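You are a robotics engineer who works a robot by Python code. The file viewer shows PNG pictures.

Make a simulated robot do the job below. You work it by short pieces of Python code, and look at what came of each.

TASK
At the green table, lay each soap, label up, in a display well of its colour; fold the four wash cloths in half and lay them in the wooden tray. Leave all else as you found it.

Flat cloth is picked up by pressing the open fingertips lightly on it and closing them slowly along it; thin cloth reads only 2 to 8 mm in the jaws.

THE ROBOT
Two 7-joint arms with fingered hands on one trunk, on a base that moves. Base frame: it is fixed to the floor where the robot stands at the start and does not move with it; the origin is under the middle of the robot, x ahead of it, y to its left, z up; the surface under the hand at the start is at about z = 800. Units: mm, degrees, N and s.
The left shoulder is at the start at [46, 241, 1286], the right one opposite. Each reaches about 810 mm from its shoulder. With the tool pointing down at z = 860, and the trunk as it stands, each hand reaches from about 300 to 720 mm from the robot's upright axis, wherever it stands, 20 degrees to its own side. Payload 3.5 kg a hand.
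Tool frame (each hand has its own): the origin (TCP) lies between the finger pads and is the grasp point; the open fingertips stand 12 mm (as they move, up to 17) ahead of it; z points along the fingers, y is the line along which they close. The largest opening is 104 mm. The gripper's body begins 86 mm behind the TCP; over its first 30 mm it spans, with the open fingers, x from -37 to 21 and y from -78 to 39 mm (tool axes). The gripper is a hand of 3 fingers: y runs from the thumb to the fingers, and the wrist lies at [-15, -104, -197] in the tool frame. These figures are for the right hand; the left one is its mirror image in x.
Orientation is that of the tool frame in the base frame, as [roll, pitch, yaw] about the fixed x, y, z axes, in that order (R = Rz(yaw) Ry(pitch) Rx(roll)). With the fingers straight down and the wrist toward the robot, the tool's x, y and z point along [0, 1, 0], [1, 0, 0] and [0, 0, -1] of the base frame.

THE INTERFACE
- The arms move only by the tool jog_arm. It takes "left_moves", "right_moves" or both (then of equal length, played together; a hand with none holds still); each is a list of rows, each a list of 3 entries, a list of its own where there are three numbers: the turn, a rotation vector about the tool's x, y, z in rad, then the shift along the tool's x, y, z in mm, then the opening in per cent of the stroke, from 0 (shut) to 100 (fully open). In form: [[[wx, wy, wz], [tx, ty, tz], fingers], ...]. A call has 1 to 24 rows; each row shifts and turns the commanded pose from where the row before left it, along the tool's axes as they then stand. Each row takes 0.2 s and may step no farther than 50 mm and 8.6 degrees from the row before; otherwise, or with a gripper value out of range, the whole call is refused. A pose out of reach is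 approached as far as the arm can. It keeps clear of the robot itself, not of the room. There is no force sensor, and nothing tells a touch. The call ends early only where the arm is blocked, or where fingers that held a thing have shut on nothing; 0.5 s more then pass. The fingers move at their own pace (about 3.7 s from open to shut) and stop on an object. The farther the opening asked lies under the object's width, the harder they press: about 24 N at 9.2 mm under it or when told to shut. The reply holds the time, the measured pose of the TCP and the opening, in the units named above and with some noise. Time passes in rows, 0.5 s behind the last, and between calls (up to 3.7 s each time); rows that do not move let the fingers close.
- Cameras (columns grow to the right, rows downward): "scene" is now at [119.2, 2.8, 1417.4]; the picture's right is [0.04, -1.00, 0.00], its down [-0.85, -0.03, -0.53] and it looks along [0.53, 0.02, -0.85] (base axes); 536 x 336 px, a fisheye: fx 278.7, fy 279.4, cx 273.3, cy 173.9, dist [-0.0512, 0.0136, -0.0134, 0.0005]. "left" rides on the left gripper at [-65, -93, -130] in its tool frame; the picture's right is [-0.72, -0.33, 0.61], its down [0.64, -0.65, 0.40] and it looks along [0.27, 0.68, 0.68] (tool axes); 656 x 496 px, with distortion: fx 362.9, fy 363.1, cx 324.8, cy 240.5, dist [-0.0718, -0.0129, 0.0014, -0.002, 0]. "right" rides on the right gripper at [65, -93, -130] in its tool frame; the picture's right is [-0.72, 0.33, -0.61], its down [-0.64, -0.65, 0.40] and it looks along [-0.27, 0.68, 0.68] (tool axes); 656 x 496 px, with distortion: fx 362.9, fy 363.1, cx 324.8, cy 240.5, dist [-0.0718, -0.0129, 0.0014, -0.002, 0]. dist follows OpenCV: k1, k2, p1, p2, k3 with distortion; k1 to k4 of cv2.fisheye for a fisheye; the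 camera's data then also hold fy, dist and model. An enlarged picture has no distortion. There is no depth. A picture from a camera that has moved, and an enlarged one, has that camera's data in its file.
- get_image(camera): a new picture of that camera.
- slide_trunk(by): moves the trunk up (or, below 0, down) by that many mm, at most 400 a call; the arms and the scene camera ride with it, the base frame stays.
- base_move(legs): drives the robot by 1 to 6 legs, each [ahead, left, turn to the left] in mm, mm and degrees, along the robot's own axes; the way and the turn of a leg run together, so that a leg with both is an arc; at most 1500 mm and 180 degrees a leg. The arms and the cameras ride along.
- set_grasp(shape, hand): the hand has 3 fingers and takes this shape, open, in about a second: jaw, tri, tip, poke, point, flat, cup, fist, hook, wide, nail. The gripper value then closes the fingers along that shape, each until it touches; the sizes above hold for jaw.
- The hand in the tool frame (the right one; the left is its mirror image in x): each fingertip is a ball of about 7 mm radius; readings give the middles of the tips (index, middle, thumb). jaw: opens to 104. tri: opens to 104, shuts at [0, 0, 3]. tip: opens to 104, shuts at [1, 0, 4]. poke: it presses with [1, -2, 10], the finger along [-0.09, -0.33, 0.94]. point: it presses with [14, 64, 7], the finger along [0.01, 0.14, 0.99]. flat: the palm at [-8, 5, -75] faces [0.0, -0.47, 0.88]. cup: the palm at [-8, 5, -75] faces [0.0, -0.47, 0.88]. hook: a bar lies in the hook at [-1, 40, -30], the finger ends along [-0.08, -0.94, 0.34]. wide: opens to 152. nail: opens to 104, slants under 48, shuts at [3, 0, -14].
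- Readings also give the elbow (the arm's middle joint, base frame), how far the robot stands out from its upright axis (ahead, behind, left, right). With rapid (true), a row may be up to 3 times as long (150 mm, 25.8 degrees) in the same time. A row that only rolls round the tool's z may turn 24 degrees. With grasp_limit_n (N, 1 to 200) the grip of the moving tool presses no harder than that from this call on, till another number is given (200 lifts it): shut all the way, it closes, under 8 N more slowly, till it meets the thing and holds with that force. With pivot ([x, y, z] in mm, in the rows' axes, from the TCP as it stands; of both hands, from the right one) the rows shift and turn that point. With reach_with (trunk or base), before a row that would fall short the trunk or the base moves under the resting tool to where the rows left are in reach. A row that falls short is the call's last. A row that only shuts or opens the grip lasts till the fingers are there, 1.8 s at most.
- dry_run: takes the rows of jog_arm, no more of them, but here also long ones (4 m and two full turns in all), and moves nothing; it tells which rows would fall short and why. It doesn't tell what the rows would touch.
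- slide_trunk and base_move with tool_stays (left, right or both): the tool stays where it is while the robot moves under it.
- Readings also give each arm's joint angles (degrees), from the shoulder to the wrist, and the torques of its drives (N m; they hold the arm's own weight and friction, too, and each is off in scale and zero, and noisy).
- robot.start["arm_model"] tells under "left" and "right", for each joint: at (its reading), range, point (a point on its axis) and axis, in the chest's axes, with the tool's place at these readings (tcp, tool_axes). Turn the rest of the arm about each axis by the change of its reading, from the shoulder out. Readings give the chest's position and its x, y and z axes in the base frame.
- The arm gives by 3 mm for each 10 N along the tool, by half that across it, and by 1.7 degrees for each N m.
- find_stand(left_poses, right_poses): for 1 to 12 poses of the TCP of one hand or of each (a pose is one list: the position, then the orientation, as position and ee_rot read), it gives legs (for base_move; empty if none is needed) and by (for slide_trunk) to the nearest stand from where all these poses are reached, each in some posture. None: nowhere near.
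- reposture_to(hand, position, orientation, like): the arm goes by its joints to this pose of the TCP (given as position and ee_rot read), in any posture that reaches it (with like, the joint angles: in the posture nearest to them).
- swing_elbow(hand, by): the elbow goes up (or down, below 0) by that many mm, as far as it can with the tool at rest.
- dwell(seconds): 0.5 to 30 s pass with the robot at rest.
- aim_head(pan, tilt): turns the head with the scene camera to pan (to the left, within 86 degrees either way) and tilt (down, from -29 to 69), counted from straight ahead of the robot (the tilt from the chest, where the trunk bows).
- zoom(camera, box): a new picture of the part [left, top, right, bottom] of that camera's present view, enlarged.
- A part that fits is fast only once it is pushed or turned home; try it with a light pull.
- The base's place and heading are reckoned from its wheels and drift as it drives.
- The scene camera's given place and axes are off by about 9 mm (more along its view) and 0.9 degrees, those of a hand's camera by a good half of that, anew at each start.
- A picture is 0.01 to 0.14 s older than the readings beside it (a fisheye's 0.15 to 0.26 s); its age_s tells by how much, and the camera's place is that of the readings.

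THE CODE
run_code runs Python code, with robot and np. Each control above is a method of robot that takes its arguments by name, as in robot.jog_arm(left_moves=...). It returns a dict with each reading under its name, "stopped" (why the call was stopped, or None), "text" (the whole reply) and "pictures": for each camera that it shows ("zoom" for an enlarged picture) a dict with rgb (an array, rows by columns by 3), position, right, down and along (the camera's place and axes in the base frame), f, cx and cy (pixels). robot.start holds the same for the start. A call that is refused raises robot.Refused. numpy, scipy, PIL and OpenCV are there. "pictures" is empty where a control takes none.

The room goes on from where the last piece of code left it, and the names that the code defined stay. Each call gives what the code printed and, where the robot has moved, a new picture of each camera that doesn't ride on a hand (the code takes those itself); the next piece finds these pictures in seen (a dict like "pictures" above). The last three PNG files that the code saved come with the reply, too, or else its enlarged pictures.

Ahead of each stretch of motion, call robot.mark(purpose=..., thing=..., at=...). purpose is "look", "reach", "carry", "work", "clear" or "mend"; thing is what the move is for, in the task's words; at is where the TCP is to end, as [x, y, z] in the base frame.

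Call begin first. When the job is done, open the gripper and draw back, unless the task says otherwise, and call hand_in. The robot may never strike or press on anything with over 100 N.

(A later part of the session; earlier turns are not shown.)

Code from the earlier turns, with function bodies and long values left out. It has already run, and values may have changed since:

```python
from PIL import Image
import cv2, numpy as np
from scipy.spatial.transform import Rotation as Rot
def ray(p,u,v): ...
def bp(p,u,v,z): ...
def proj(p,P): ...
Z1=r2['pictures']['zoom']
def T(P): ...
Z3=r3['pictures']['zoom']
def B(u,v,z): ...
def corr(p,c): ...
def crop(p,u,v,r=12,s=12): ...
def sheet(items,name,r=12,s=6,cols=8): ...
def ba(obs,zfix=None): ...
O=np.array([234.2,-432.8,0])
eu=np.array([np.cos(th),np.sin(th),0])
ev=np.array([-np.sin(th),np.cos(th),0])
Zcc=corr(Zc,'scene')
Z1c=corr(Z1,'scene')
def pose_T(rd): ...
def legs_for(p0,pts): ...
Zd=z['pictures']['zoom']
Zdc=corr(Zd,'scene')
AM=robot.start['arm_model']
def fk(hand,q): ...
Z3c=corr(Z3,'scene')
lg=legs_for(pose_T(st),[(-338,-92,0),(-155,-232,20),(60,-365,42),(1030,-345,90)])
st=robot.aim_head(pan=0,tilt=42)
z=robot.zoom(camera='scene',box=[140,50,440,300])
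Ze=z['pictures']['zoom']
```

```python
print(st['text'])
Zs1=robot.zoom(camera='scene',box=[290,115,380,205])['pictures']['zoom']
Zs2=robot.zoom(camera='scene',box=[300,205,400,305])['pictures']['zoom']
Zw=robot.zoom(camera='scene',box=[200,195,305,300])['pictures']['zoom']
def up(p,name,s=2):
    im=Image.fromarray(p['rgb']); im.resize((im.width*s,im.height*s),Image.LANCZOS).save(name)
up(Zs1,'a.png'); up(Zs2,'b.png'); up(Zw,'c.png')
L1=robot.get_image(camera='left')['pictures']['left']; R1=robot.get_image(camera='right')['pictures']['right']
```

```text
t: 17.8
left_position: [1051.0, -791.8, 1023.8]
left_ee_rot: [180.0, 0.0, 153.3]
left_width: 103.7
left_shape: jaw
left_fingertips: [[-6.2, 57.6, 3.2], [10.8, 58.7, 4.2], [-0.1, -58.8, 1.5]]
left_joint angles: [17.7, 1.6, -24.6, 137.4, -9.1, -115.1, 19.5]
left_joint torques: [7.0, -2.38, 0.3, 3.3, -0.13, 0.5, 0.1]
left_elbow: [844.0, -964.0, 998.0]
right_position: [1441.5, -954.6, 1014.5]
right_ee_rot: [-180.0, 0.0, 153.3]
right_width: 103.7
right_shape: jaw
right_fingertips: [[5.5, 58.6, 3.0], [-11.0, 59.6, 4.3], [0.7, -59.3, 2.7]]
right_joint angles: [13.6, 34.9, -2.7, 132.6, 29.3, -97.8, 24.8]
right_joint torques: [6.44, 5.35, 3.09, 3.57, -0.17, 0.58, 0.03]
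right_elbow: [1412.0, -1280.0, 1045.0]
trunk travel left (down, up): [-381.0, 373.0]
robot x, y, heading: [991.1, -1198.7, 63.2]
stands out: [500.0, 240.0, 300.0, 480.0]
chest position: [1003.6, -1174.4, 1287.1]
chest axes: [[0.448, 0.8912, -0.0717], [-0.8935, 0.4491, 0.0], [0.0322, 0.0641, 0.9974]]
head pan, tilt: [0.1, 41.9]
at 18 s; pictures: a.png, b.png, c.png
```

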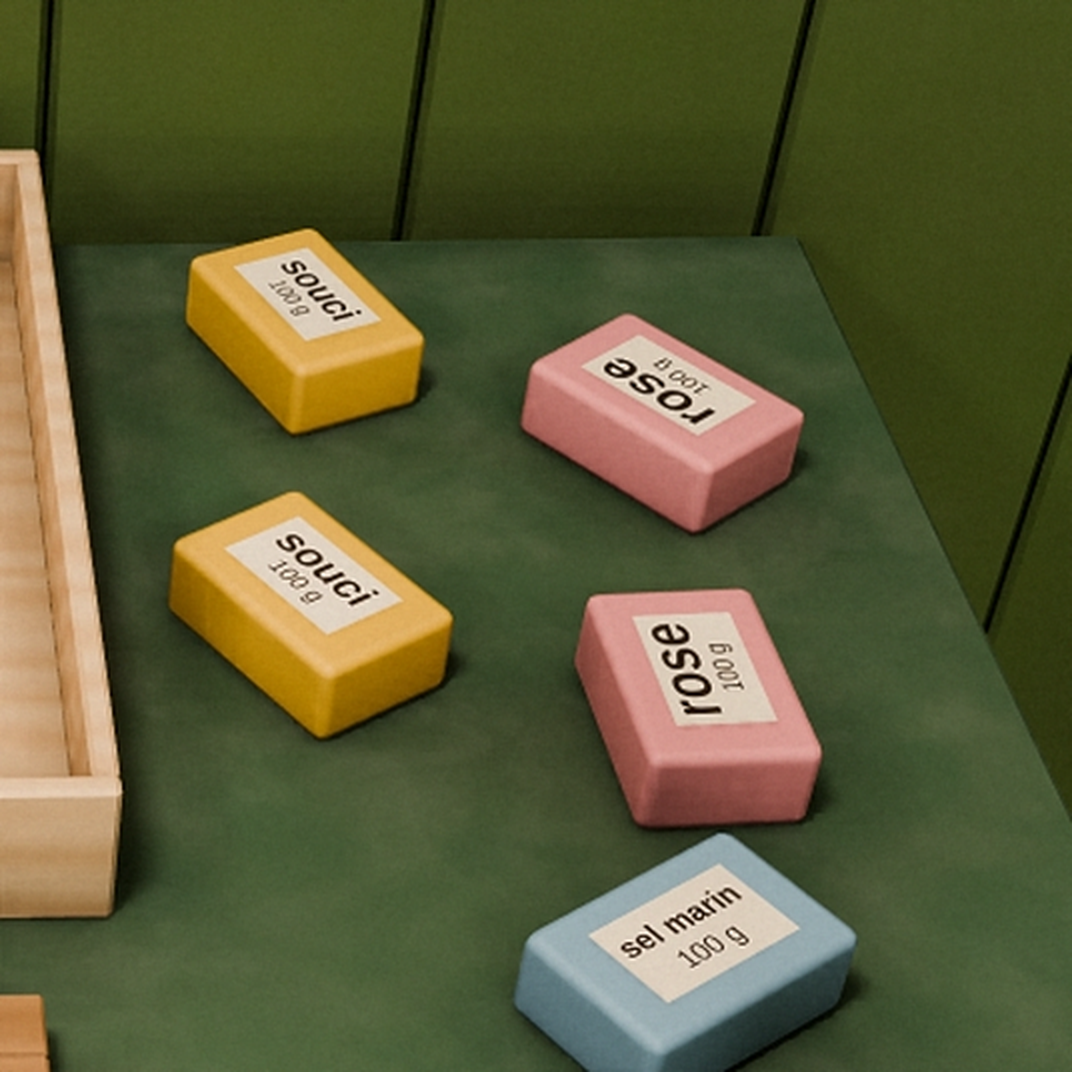

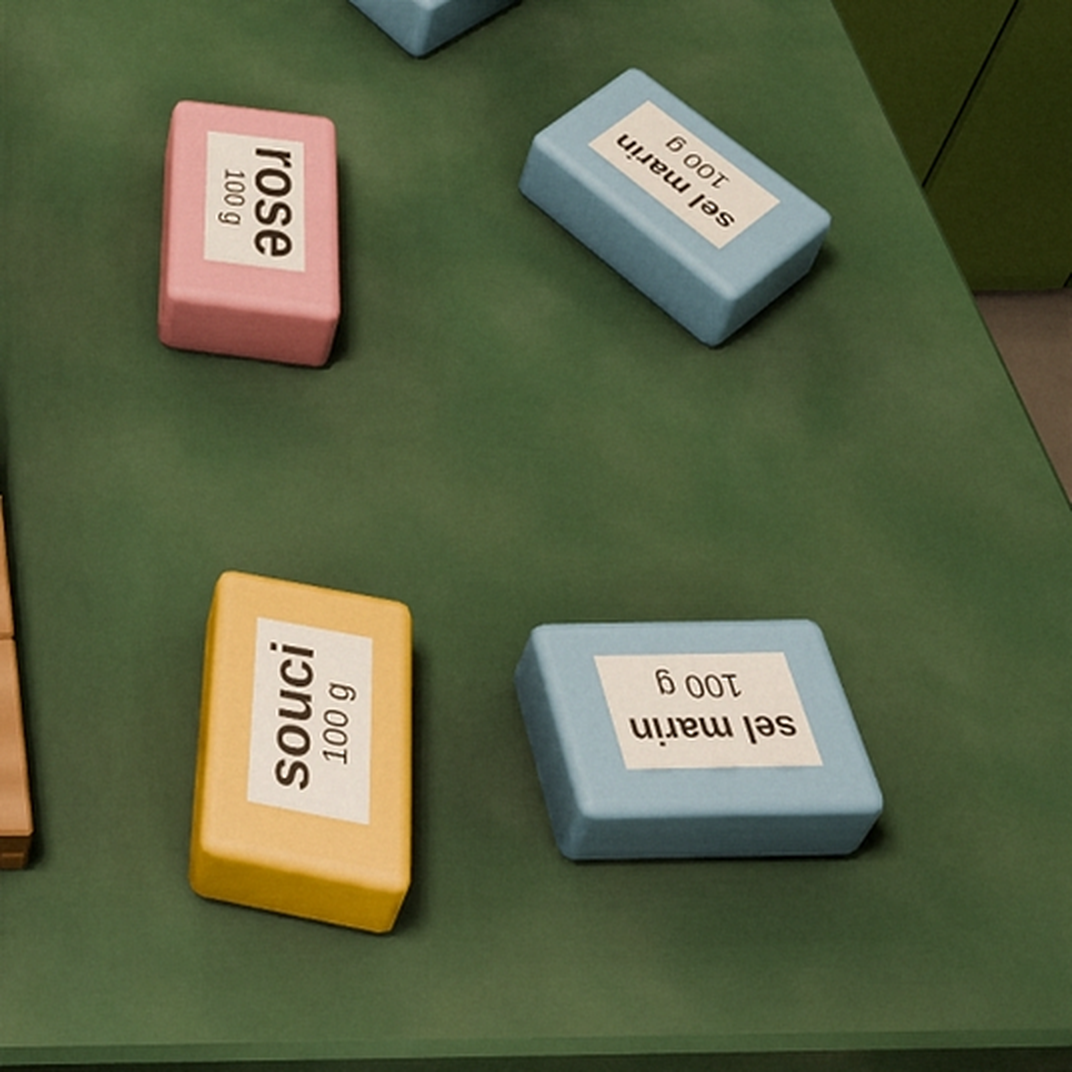

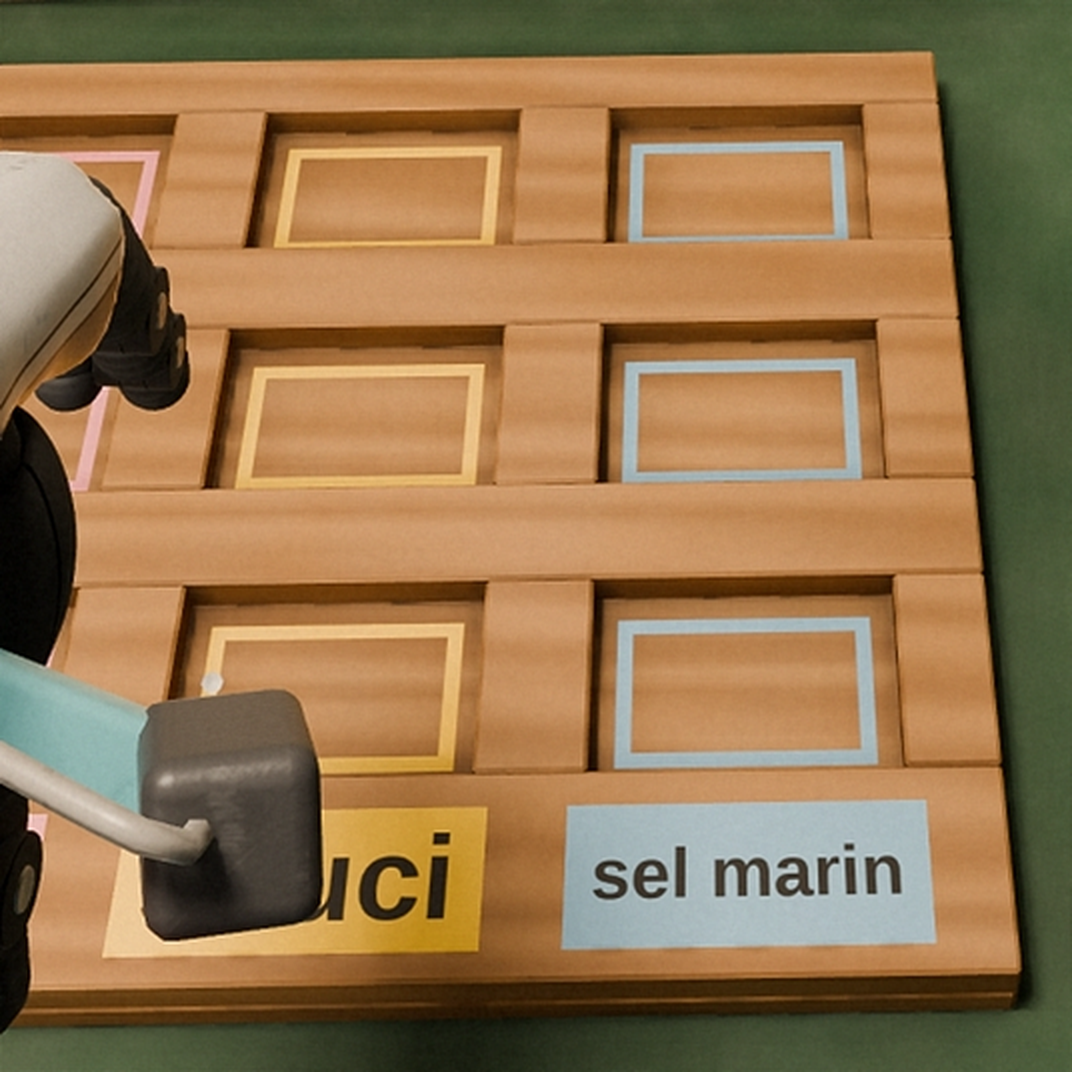

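```python
up(L1,'L1.png'); up(R1,'R1.png')
```

```text
at 18 s; pictures: L1.png, R1.png
```

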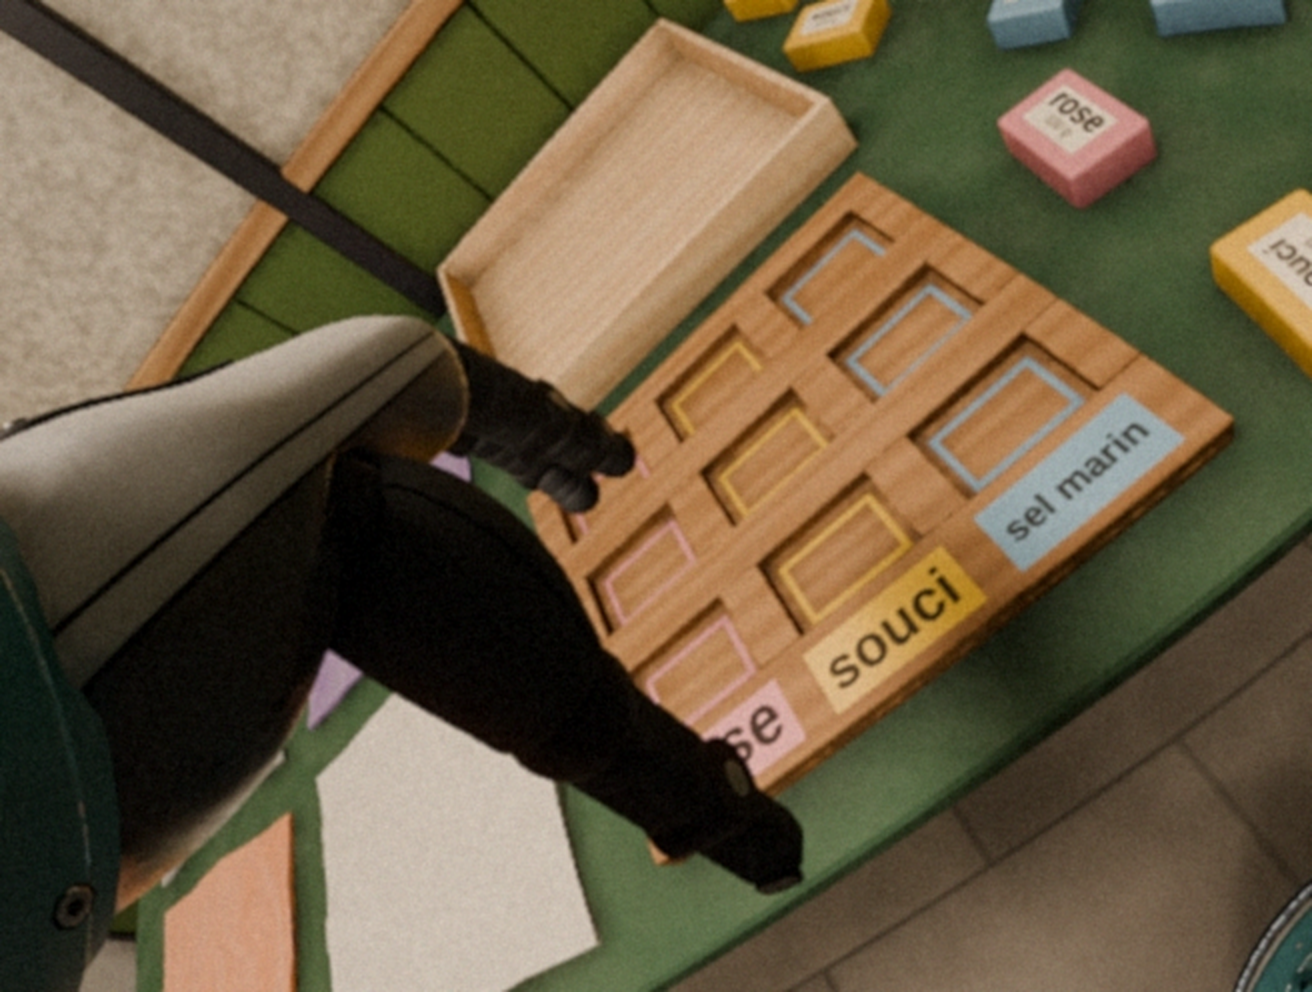

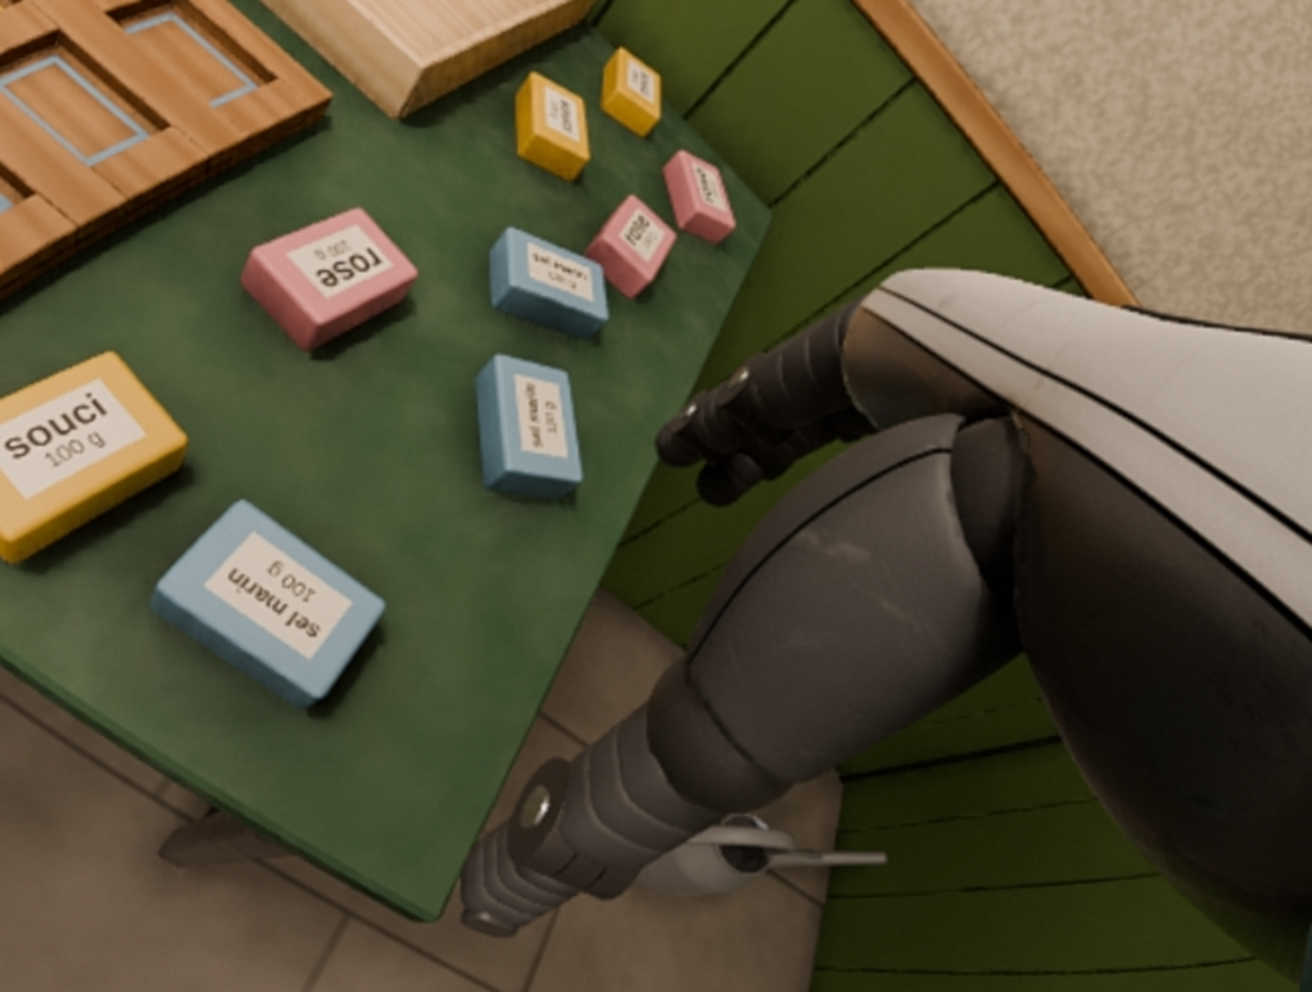

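```python
ZR1=robot.zoom(camera='right',box=[200,0,400,200])['pictures']['zoom']
ZR2=robot.zoom(camera='right',box=[0,160,210,370])['pictures']['zoom']
ZR3=robot.zoom(camera='right',box=[0,0,220,200])['pictures']['zoom']
ZR4=robot.zoom(camera='right',box=[210,150,320,260])['pictures']['zoom']
ZL1=robot.zoom(camera='left',box=[370,20,620,270])['pictures']['zoom']
ZL2=robot.zoom(camera='left',box=[270,150,520,400])['pictures']['zoom']
Zs3=robot.zoom(camera='scene',box=[315,165,395,245])['pictures']['zoom']
def ortho(p,cam,u0,u1,v0,v1,z,s=3):
    q=corr(p,cam) if cam is not None else p
    us=np.arange(u0,u1,1/s); vs=np.arange(v1,v0,-1/s)
    U,V=np.meshgrid(us,vs); P=O+U[...,None]*eu+V[...,None]*ev; P[...,2]=z
    uv=proj(q,P.reshape(-1,3)).reshape(U.shape+(2,)).astype(np.float32)
    return cv2.remap(p['rgb'],uv[...,0],uv[...,1],cv2.INTER_CUBIC)
ims=[ortho(p,c,650,1450,-50,750,835,1) for p,c in ((Ze,'scene'),(R1,'right'),(L1,'left'))]
Image.fromarray(np.hstack(ims[:2])).save('a.png')
Image.fromarray(np.stack([i.mean(2) for i in ims],2).astype(np.uint8)).save('b.png')
print(ZR1['rgb'].shape,ZR1['f'],ZR1['cx'],ZR1['cy'])
```

```text
(502, 656, 3) 855.9 388.8 597.1
at 18 s; pictures: a.png, b.png
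```

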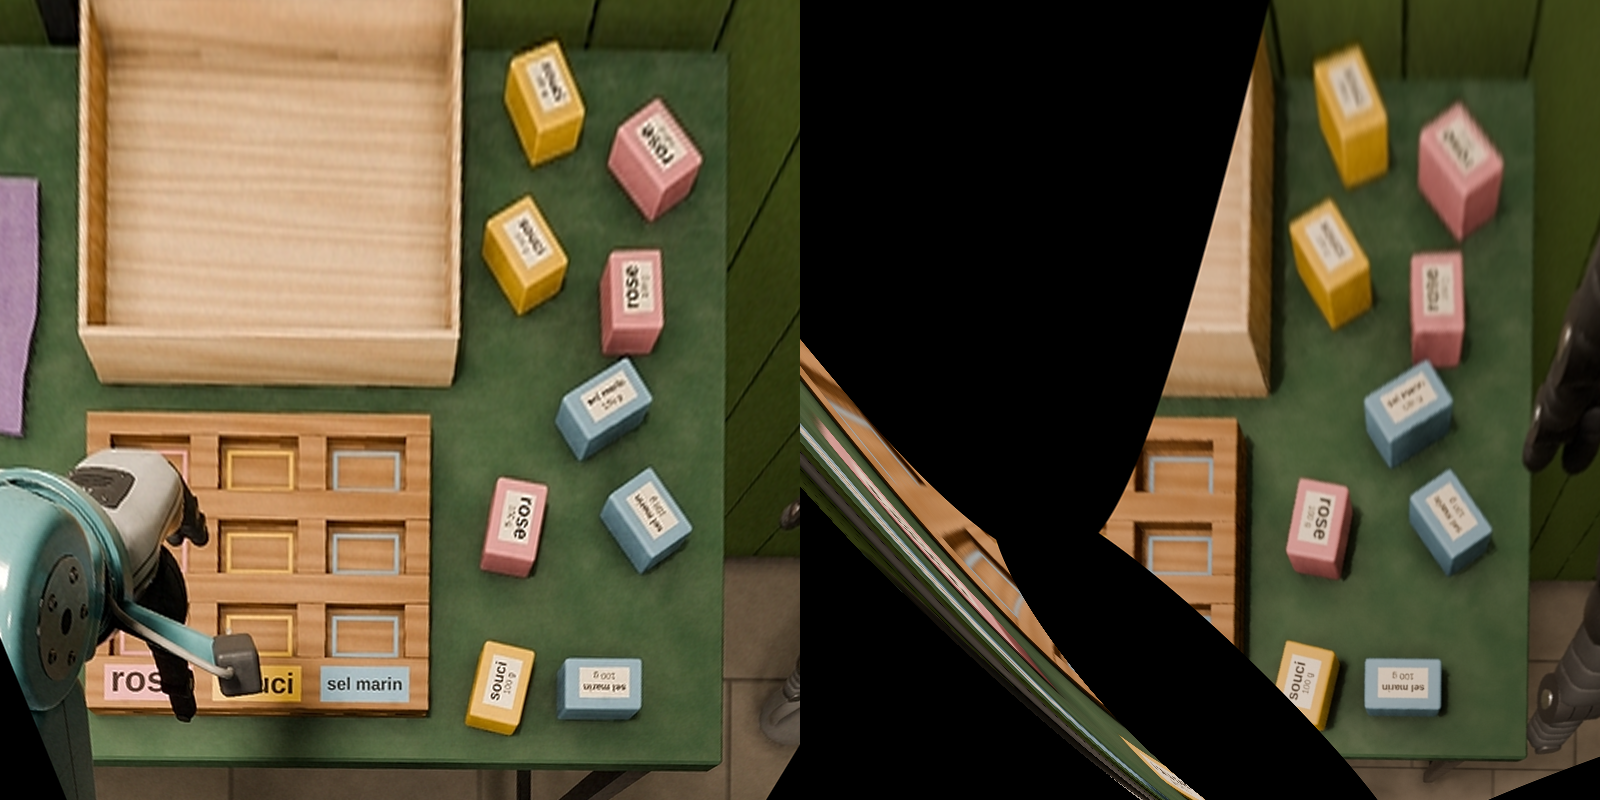

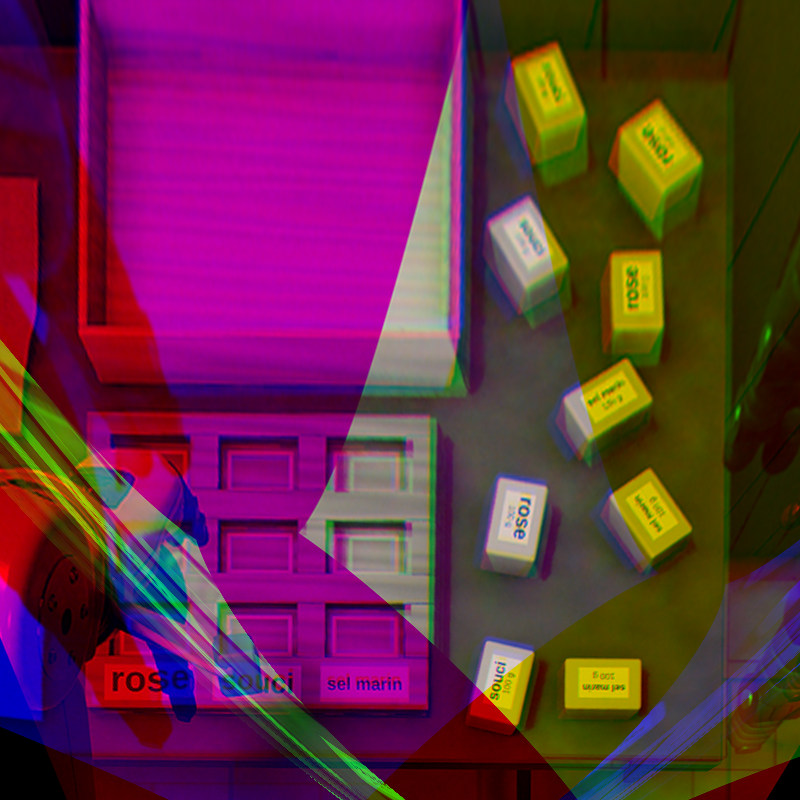

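```python
from scipy import ndimage as ndi
def fitquad(mask):
    cs,_=cv2.findContours(mask.astype(np.uint8),cv2.RETR_EXTERNAL,cv2.CHAIN_APPROX_NONE)
    c=max(cs,key=cv2.contourArea); hull=cv2.convexHull(c)
    m=np.zeros(mask.shape,np.uint8); cv2.fillConvexPoly(m,hull,1)
    c=cv2.findContours(m,cv2.RETR_EXTERNAL,cv2.CHAIN_APPROX_NONE)[0][0][:,0].astype(float)
    box=cv2.boxPoints(cv2.minAreaRect(hull)).astype(float)
    for it in range(2):
        L=[]
        for i in range(4):
            a,b=box[i],box[(i+1)%4]; d=(b-a); l=np.linalg.norm(d); d/=l; n=np.array([-d[1],d[0]])
            t=(c-a)@d; e=abs((c-a)@n); pts=c[(t>.12*l)&(t<.88*l)&(e<14)]
            mu=pts.mean(0); dd=np.linalg.svd(pts-mu)[2][0]; nn=np.array([-dd[1],dd[0]]); L.append((nn,nn@mu))
        box=np.array([np.linalg.solve(np.array([L[i-1][0],L[i][0]]),np.array([L[i-1][1],L[i][1]])) for i in range(4)])
    return box
def find_label(p,cam,u,v,z,R=48,s=4):
    im=ortho(p,cam,u-R,u+R,v-R,v+R,z,s); g=cv2.GaussianBlur(im,(0,0),1.5).astype(float)
    yy,xx=np.mgrid[:im.shape[0],:im.shape[1]]; rr=np.hypot(xx-R*s,yy-R*s)/s
    inner=g[rr<11]; lab=np.median(inner[inner.sum(1)>np.percentile(inner.sum(1),60)],0)
    ring=g[(rr>19)&(rr<24)]; dist=np.linalg.norm(ring-lab,axis=1); soap=np.median(ring[dist>np.percentile(dist,55)],0)
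    w=(lab-soap); t=((g-soap)@w)/(w@w); 
    # chroma-only axis
    def ch(x): return x/ (x.sum(-1,keepdims=True)+1e-6)
    wc=ch(lab)-ch(soap); tc=((ch(g)-ch(soap))@wc)/(wc@wc)
    m=(tc>0.5)&(g.sum(2)>0.75*min(lab.sum(),soap.sum()))&(rr<36)
    m=ndi.binary_opening(m,iterations=2); lb,n=ndi.label(m)
    ids=[i for i in np.unique(lb[rr<13]) if i]; m=np.isin(lb,ids); m=ndi.binary_closing(m,iterations=4)
    box=fitquad(m); W=np.stack([u-R+box[:,0]/s,v+R-box[:,1]/s],1)
    cv2.polylines(im,[box.round().astype(np.int32)],True,(255,0,0),1)
    return W,im
def rectpose(W):
    e=[W[(i+1)%4]-W[i] for i in range(4)]; a=(e[0]-e[2])/2; b=(e[1]-e[3])/2
    if np.linalg.norm(a)<np.linalg.norm(b): a,b=b,a
    ang=np.arctan2(a[1],a[0]); angb=np.arctan2(b[1],b[0])+np.pi/2
    d=(angb-ang+np.pi/2)%np.pi-np.pi/2
    ang=np.degrees(ang+0.3*d); ang=(ang+90)%180-90
    return np.array([*W.mean(0),ang,np.linalg.norm(a),np.linalg.norm(b)])
G=dict(y1=(1198,665),p1=(1310,605),y2=(1180,510),p2=(1287,463),b1=(1258,353),b2=(1298,241),p3=(1172,238),b3=(1253,65),y3=(1152,69))
views={'y1':[(Zs1,'scene'),(ZR1,'right')],'p1':[(Zs1,'scene'),(ZR1,'right')],'y2':[(Zs1,'scene'),(ZR1,'right')],'p2':[(Zs1,'scene'),(ZR1,'right')],'b1':[(Zs3,'scene'),(ZR1,'right')],'b2':[(Zs2,'scene'),(ZR4,'right')],'p3':[(Zs2,'scene'),(ZR3,'right'),(ZL1,'left')],'b3':[(Zs2,'scene'),(ZR2,'right')],'y3':[(Zs2,'scene'),(ZR2,'right')]}
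tiles=[]; LOBS=[]
for n in G:
    for p,c in views[n]:
        W,im=find_label(p,c,*G[n],835); print(n,c,rectpose(W)); tiles.append(cv2.resize(im,(240,240),interpolation=cv2.INTER_AREA))
        LOBS.append((n,p,c,proj(corr(p,c),[B(*w,835) for w in W]),W))
def tile(tiles,name,cols=5):
    tiles=list(tiles)
    while len(tiles)%cols: tiles.append(np.zeros_like(tiles[0]))
    Image.fromarray(np.vstack([np.hstack(tiles[i:i+cols]) for i in range(0,len(tiles),cols)])).save(name)
tile(tiles,'a.png')
Image.fromarray(np.hstack([ortho(Zw,'scene',830,1090,20,350,828,2),ortho(ZL1,'left',830,1090,20,350,828,2)])).save('b.png')
Image.fromarray(ortho(ZL2,'left',720,1090,20,350,828,3)).save('c.png')
```

```text
y1 scene [1198.9  666.3  -67.9   50.7   30.5]
y1 right [1201.2  662.6  -68.    50.8   30.7]
p1 scene [1311.7  608.3  -53.2   50.3   30.3]
p1 right [1313.2  605.4  -53.2   50.1   30.6]
y2 scene [1178.2  510.6  -58.9   50.5   30.4]
y2 right [1179.7  508.6  -58.9   50.4   30.6]
p2 scene [1288.2  462.8  -88.    50.5   30.2]
p2 right [1289.   461.2  -88.2   50.2   30.2]
b1 scene [1258.8  353.7   32.    50.3   30.3]
b1 right [1259.3  352.5   31.8   50.6   30.6]
b2 scene [1302.1  239.7  -55.1   50.2   30.4]
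b2 right [1302.1  238.6  -55.3   50.1   30.2]
p3 scene [1167.1  232.9   79.6   50.4   30.3]
p3 right [1167.   232.4   79.2   50.1   30.1]
p3 left [1166.1  237.1   80.    49.5   29.8]
b3 scene [1254.3   67.9   -0.3   50.    30.2]
b3 right [1253.1   67.5   -0.7   50.1   30.2]
y3 scene [1152.6   68.4   77.    50.1   30.2]
y3 right [1151.3   68.6   76.6   50.    30. ]
at 18 s; pictures: a.png, b.png, c.png
```

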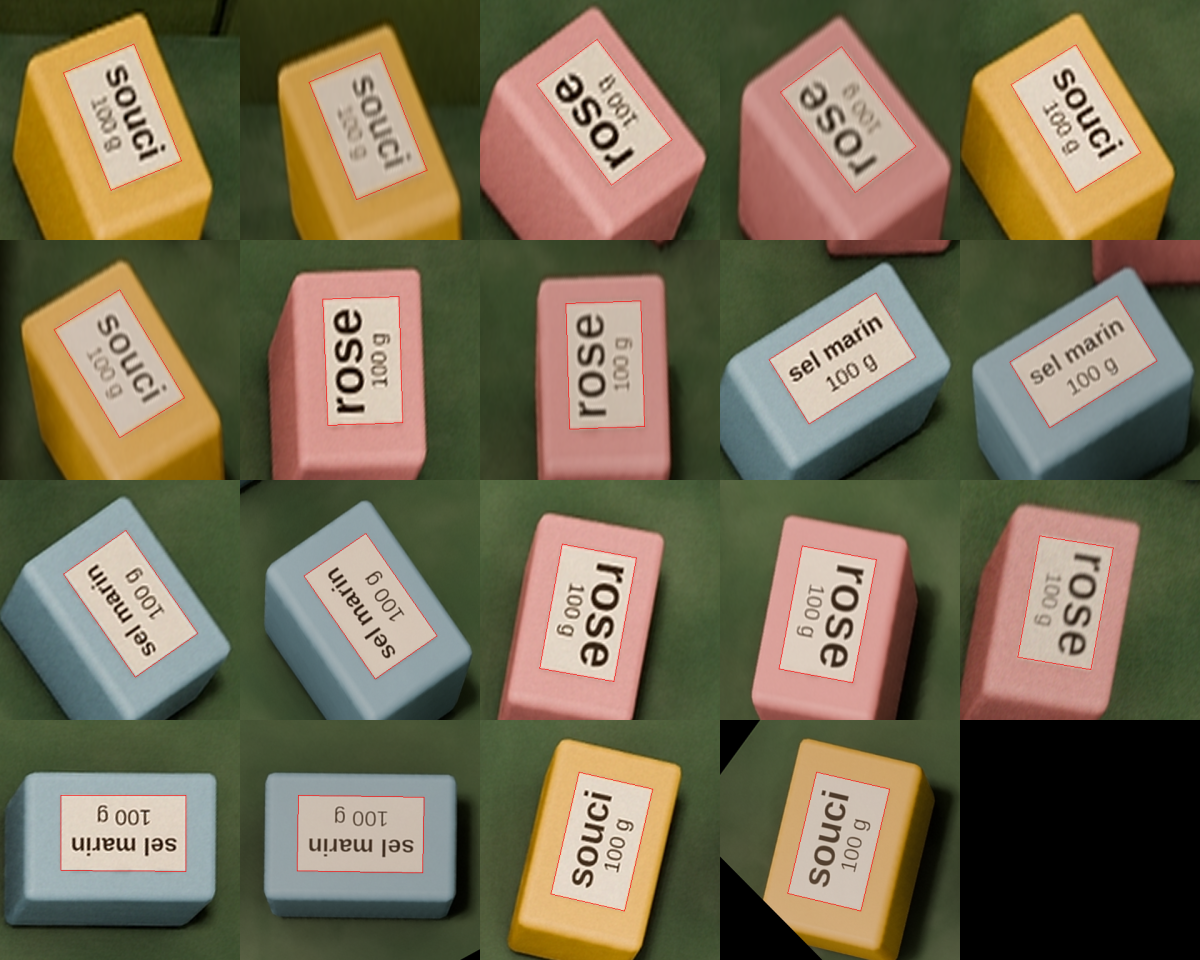

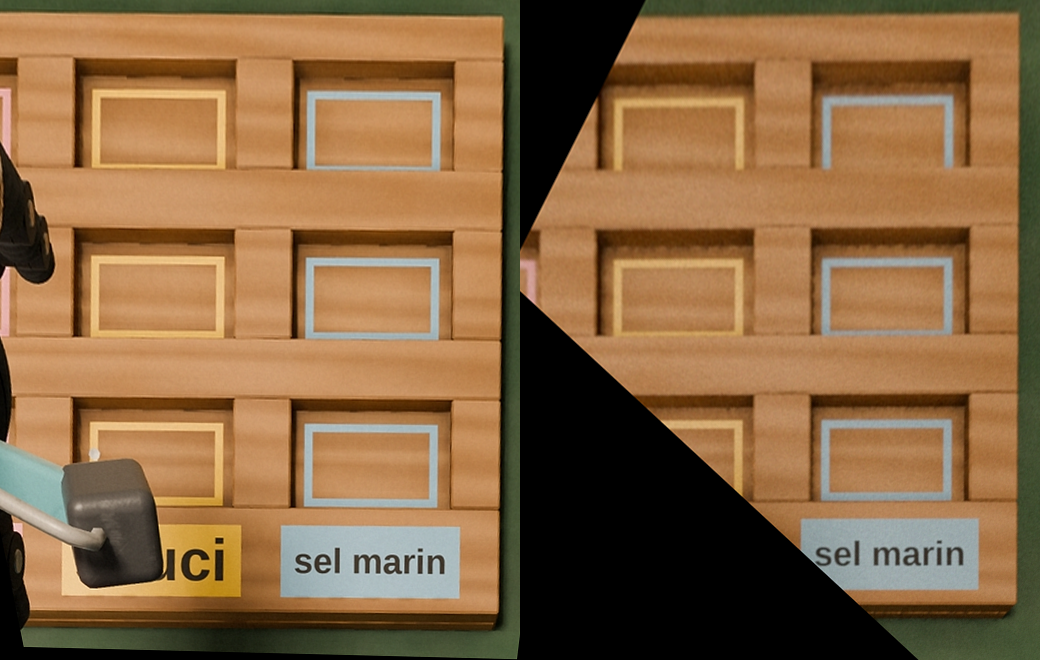

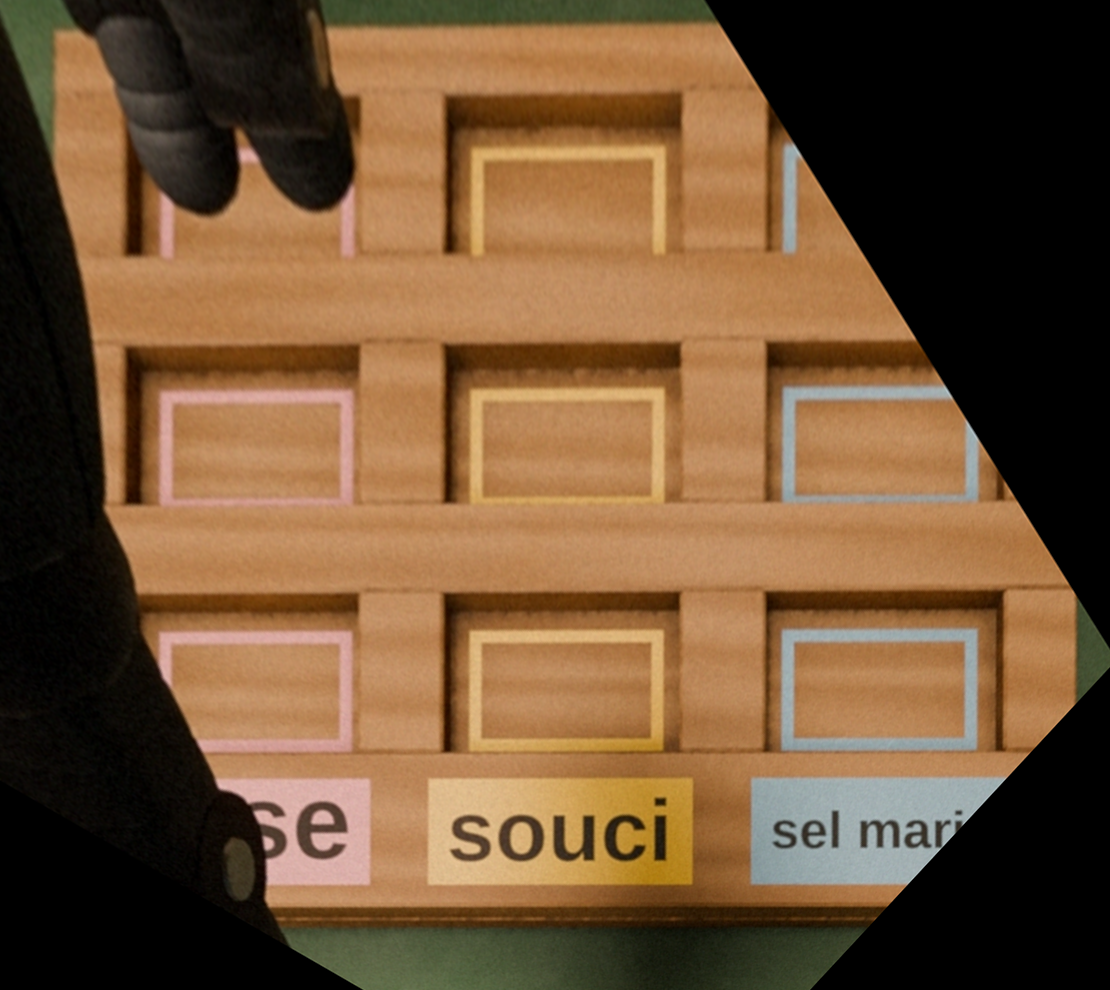

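```python
import re
def tool(rd,h): return np.array(rd[h+'_position'],float), Rot.from_euler('xyz',rd[h+'_ee_rot'],degrees=True).as_matrix()
p0,Rr=tool(st,'right')
for zt in (815,900):
  for x in (600,640,670,700,730,760,790,820,850):
    q=robot.dry_run(right_moves=[[[0,0,0],[37,x-419,1014.5-zt],100]])
    print(zt,x,q['text'].split('\n')[0][:230])
```

```text
815 600 every row is in reach
815 640 every row is in reach
815 670 right hand would fall short: row 1 (row 1: the arm is stretched; short by 5.0 mm and 0.0 degrees; the last pose is in reach with the trunk moved by -100.0 mm; with reach_with the robot looks for a place from which the rows are in 
815 700 right hand would fall short: row 1 (row 1: the arm is stretched; short by 33.0 mm and 0.0 degrees; the last pose is in reach with the trunk moved by -150.0 mm; with reach_with the robot looks for a place from which the rows are in
815 730 right hand would fall short: row 1 (row 1: the arm is stretched; short by 60.0 mm and 0.0 degrees; the last pose is in reach with the trunk moved by -200.0 mm; with reach_with the robot looks for a place from which the rows are in
815 760 right hand would fall short: row 1 (row 1: the arm is stretched; short by 88.0 mm and 0.0 degrees; the last pose is in reach with the trunk moved by -250.0 mm; with reach_with the robot looks for a place from which the rows are in
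815 790 right hand would fall short: row 1 (row 1: the arm is stretched; short by 115.0 mm and 0.0 degrees; the last pose is in reach with the trunk moved by -300.0 mm; with reach_with the robot looks for a place from which the rows are i
815 820 right hand would fall short: row 1 (row 1: the arm is stretched; short by 143.0 mm and 0.0 degrees; the last pose is in reach with the trunk moved by -300.0 mm; with reach_with the robot looks for a place from which the rows are i
815 850 right hand would fall short: row 1 (row 1: the arm is stretched; short by 171.0 mm and 0.0 degrees; the last pose is in reach with the trunk moved by -350.0 mm; with reach_with the robot looks for a place from which the rows are i
900 600 every row is in reach
900 640 every row is in reach
900 670 every row is in reach
900 700 every row is in reach
900 730 right hand would fall short: row 1 (row 1: the arm is stretched; short by 29.0 mm and 0.0 degrees; the last pose is in reach with the trunk moved by -150.0 mm; with reach_with the robot looks for a place from which the rows are in
900 760 right hand would fall short: row 1 (row 1: the arm is stretched; short by 57.0 mm and 0.0 degrees; the last pose is in reach with the trunk moved by -250.0 mm; with reach_with the robot looks for a place from which the rows are in
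900 790 right hand would fall short: row 1 (row 1: the arm is stretched; short by 86.0 mm and 0.0 degrees; the last pose is in reach with the trunk moved by -200.0 mm; with reach_with the robot looks for a place from which the rows are in
900 820 right hand would fall short: row 1 (row 1: the arm is stretched; short by 115.0 mm and 0.0 degrees; the last pose is in reach with the trunk moved by -300.0 mm; with reach_with the robot looks for a place from which the rows are i
900 850 right hand would fall short: row 1 (row 1: the arm is stretched; short by 144.0 mm and 0.0 degrees; no clear posture reaches the last pose from here; it does with the base 100.0 mm ahead and 0.0 to the left and the trunk moved by
at 18 s; pictures: scene
```

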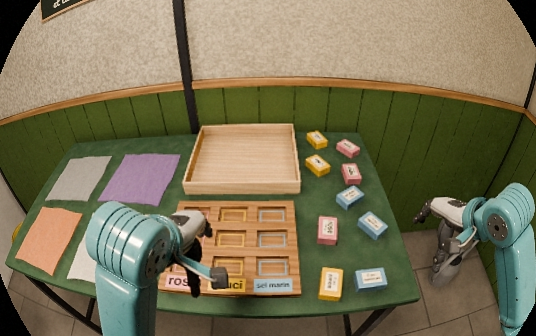

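```python
for (u,v) in ((0,470),(60,480),(100,486),(150,493),(200,507),(290,535)):
    print([bp(Z1c,u,v,zz) for zz in (1250,1100,950,800,600)])
im=Image.fromarray(p['rgb']) if False else Image.fromarray(robot.start['pictures']['scene']['rgb'])
im.crop((130,270,470,336)).resize((1360,264),Image.LANCZOS).save('a.png')
Image.fromarray(Z1['rgb']).crop((0,400,330,536)).resize((1320,544),Image.LANCZOS).save('b.png')
up(Zd,'c.png')
```

```text
[array([ 140.9,   45.7, 1250. ]), array([ 150.8,   86.5, 1100. ]), array([160.7, 127.3, 950. ]), array([170.6, 168. , 800. ]), array([183.7, 222.4, 600. ])]
[array([ 138.5,   22. , 1250. ]), array([ 145.9,   38.4, 1100. ]), array([153.3,  54.8, 950. ]), array([160.7,  71.2, 800. ]), array([170.5,  93.1, 600. ])]
[array([ 137.1,    6.6, 1250. ]), array([ 143.1,    7.2, 1100. ]), array([149.1,   7.8, 950. ]), array([155.1,   8.4, 800. ]), array([163.2,   9.1, 600. ])]
[array([ 135.6,  -12.2, 1250. ]), array([ 140.1,  -31. , 1100. ]), array([144.6, -49.8, 950. ]), array([149. , -68.6, 800. ]), array([155. , -93.7, 600. ])]
[array([ 132. ,  -30.4, 1250. ]), array([ 132.7,  -67.9, 1100. ]), array([ 133.4, -105.4,  950. ]), array([ 134.1, -142.9,  800. ]), array([ 135. , -192.9,  600. ])]
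[array([ 124.9,  -61.1, 1250. ]), array([ 118.4, -130.2, 1100. ]), array([ 111.9, -199.3,  950. ]), array([ 105.4, -268.5,  800. ]), array([  96.7, -360.6,  600. ])]
at 18 s; pictures: a.png, b.png, c.png
```

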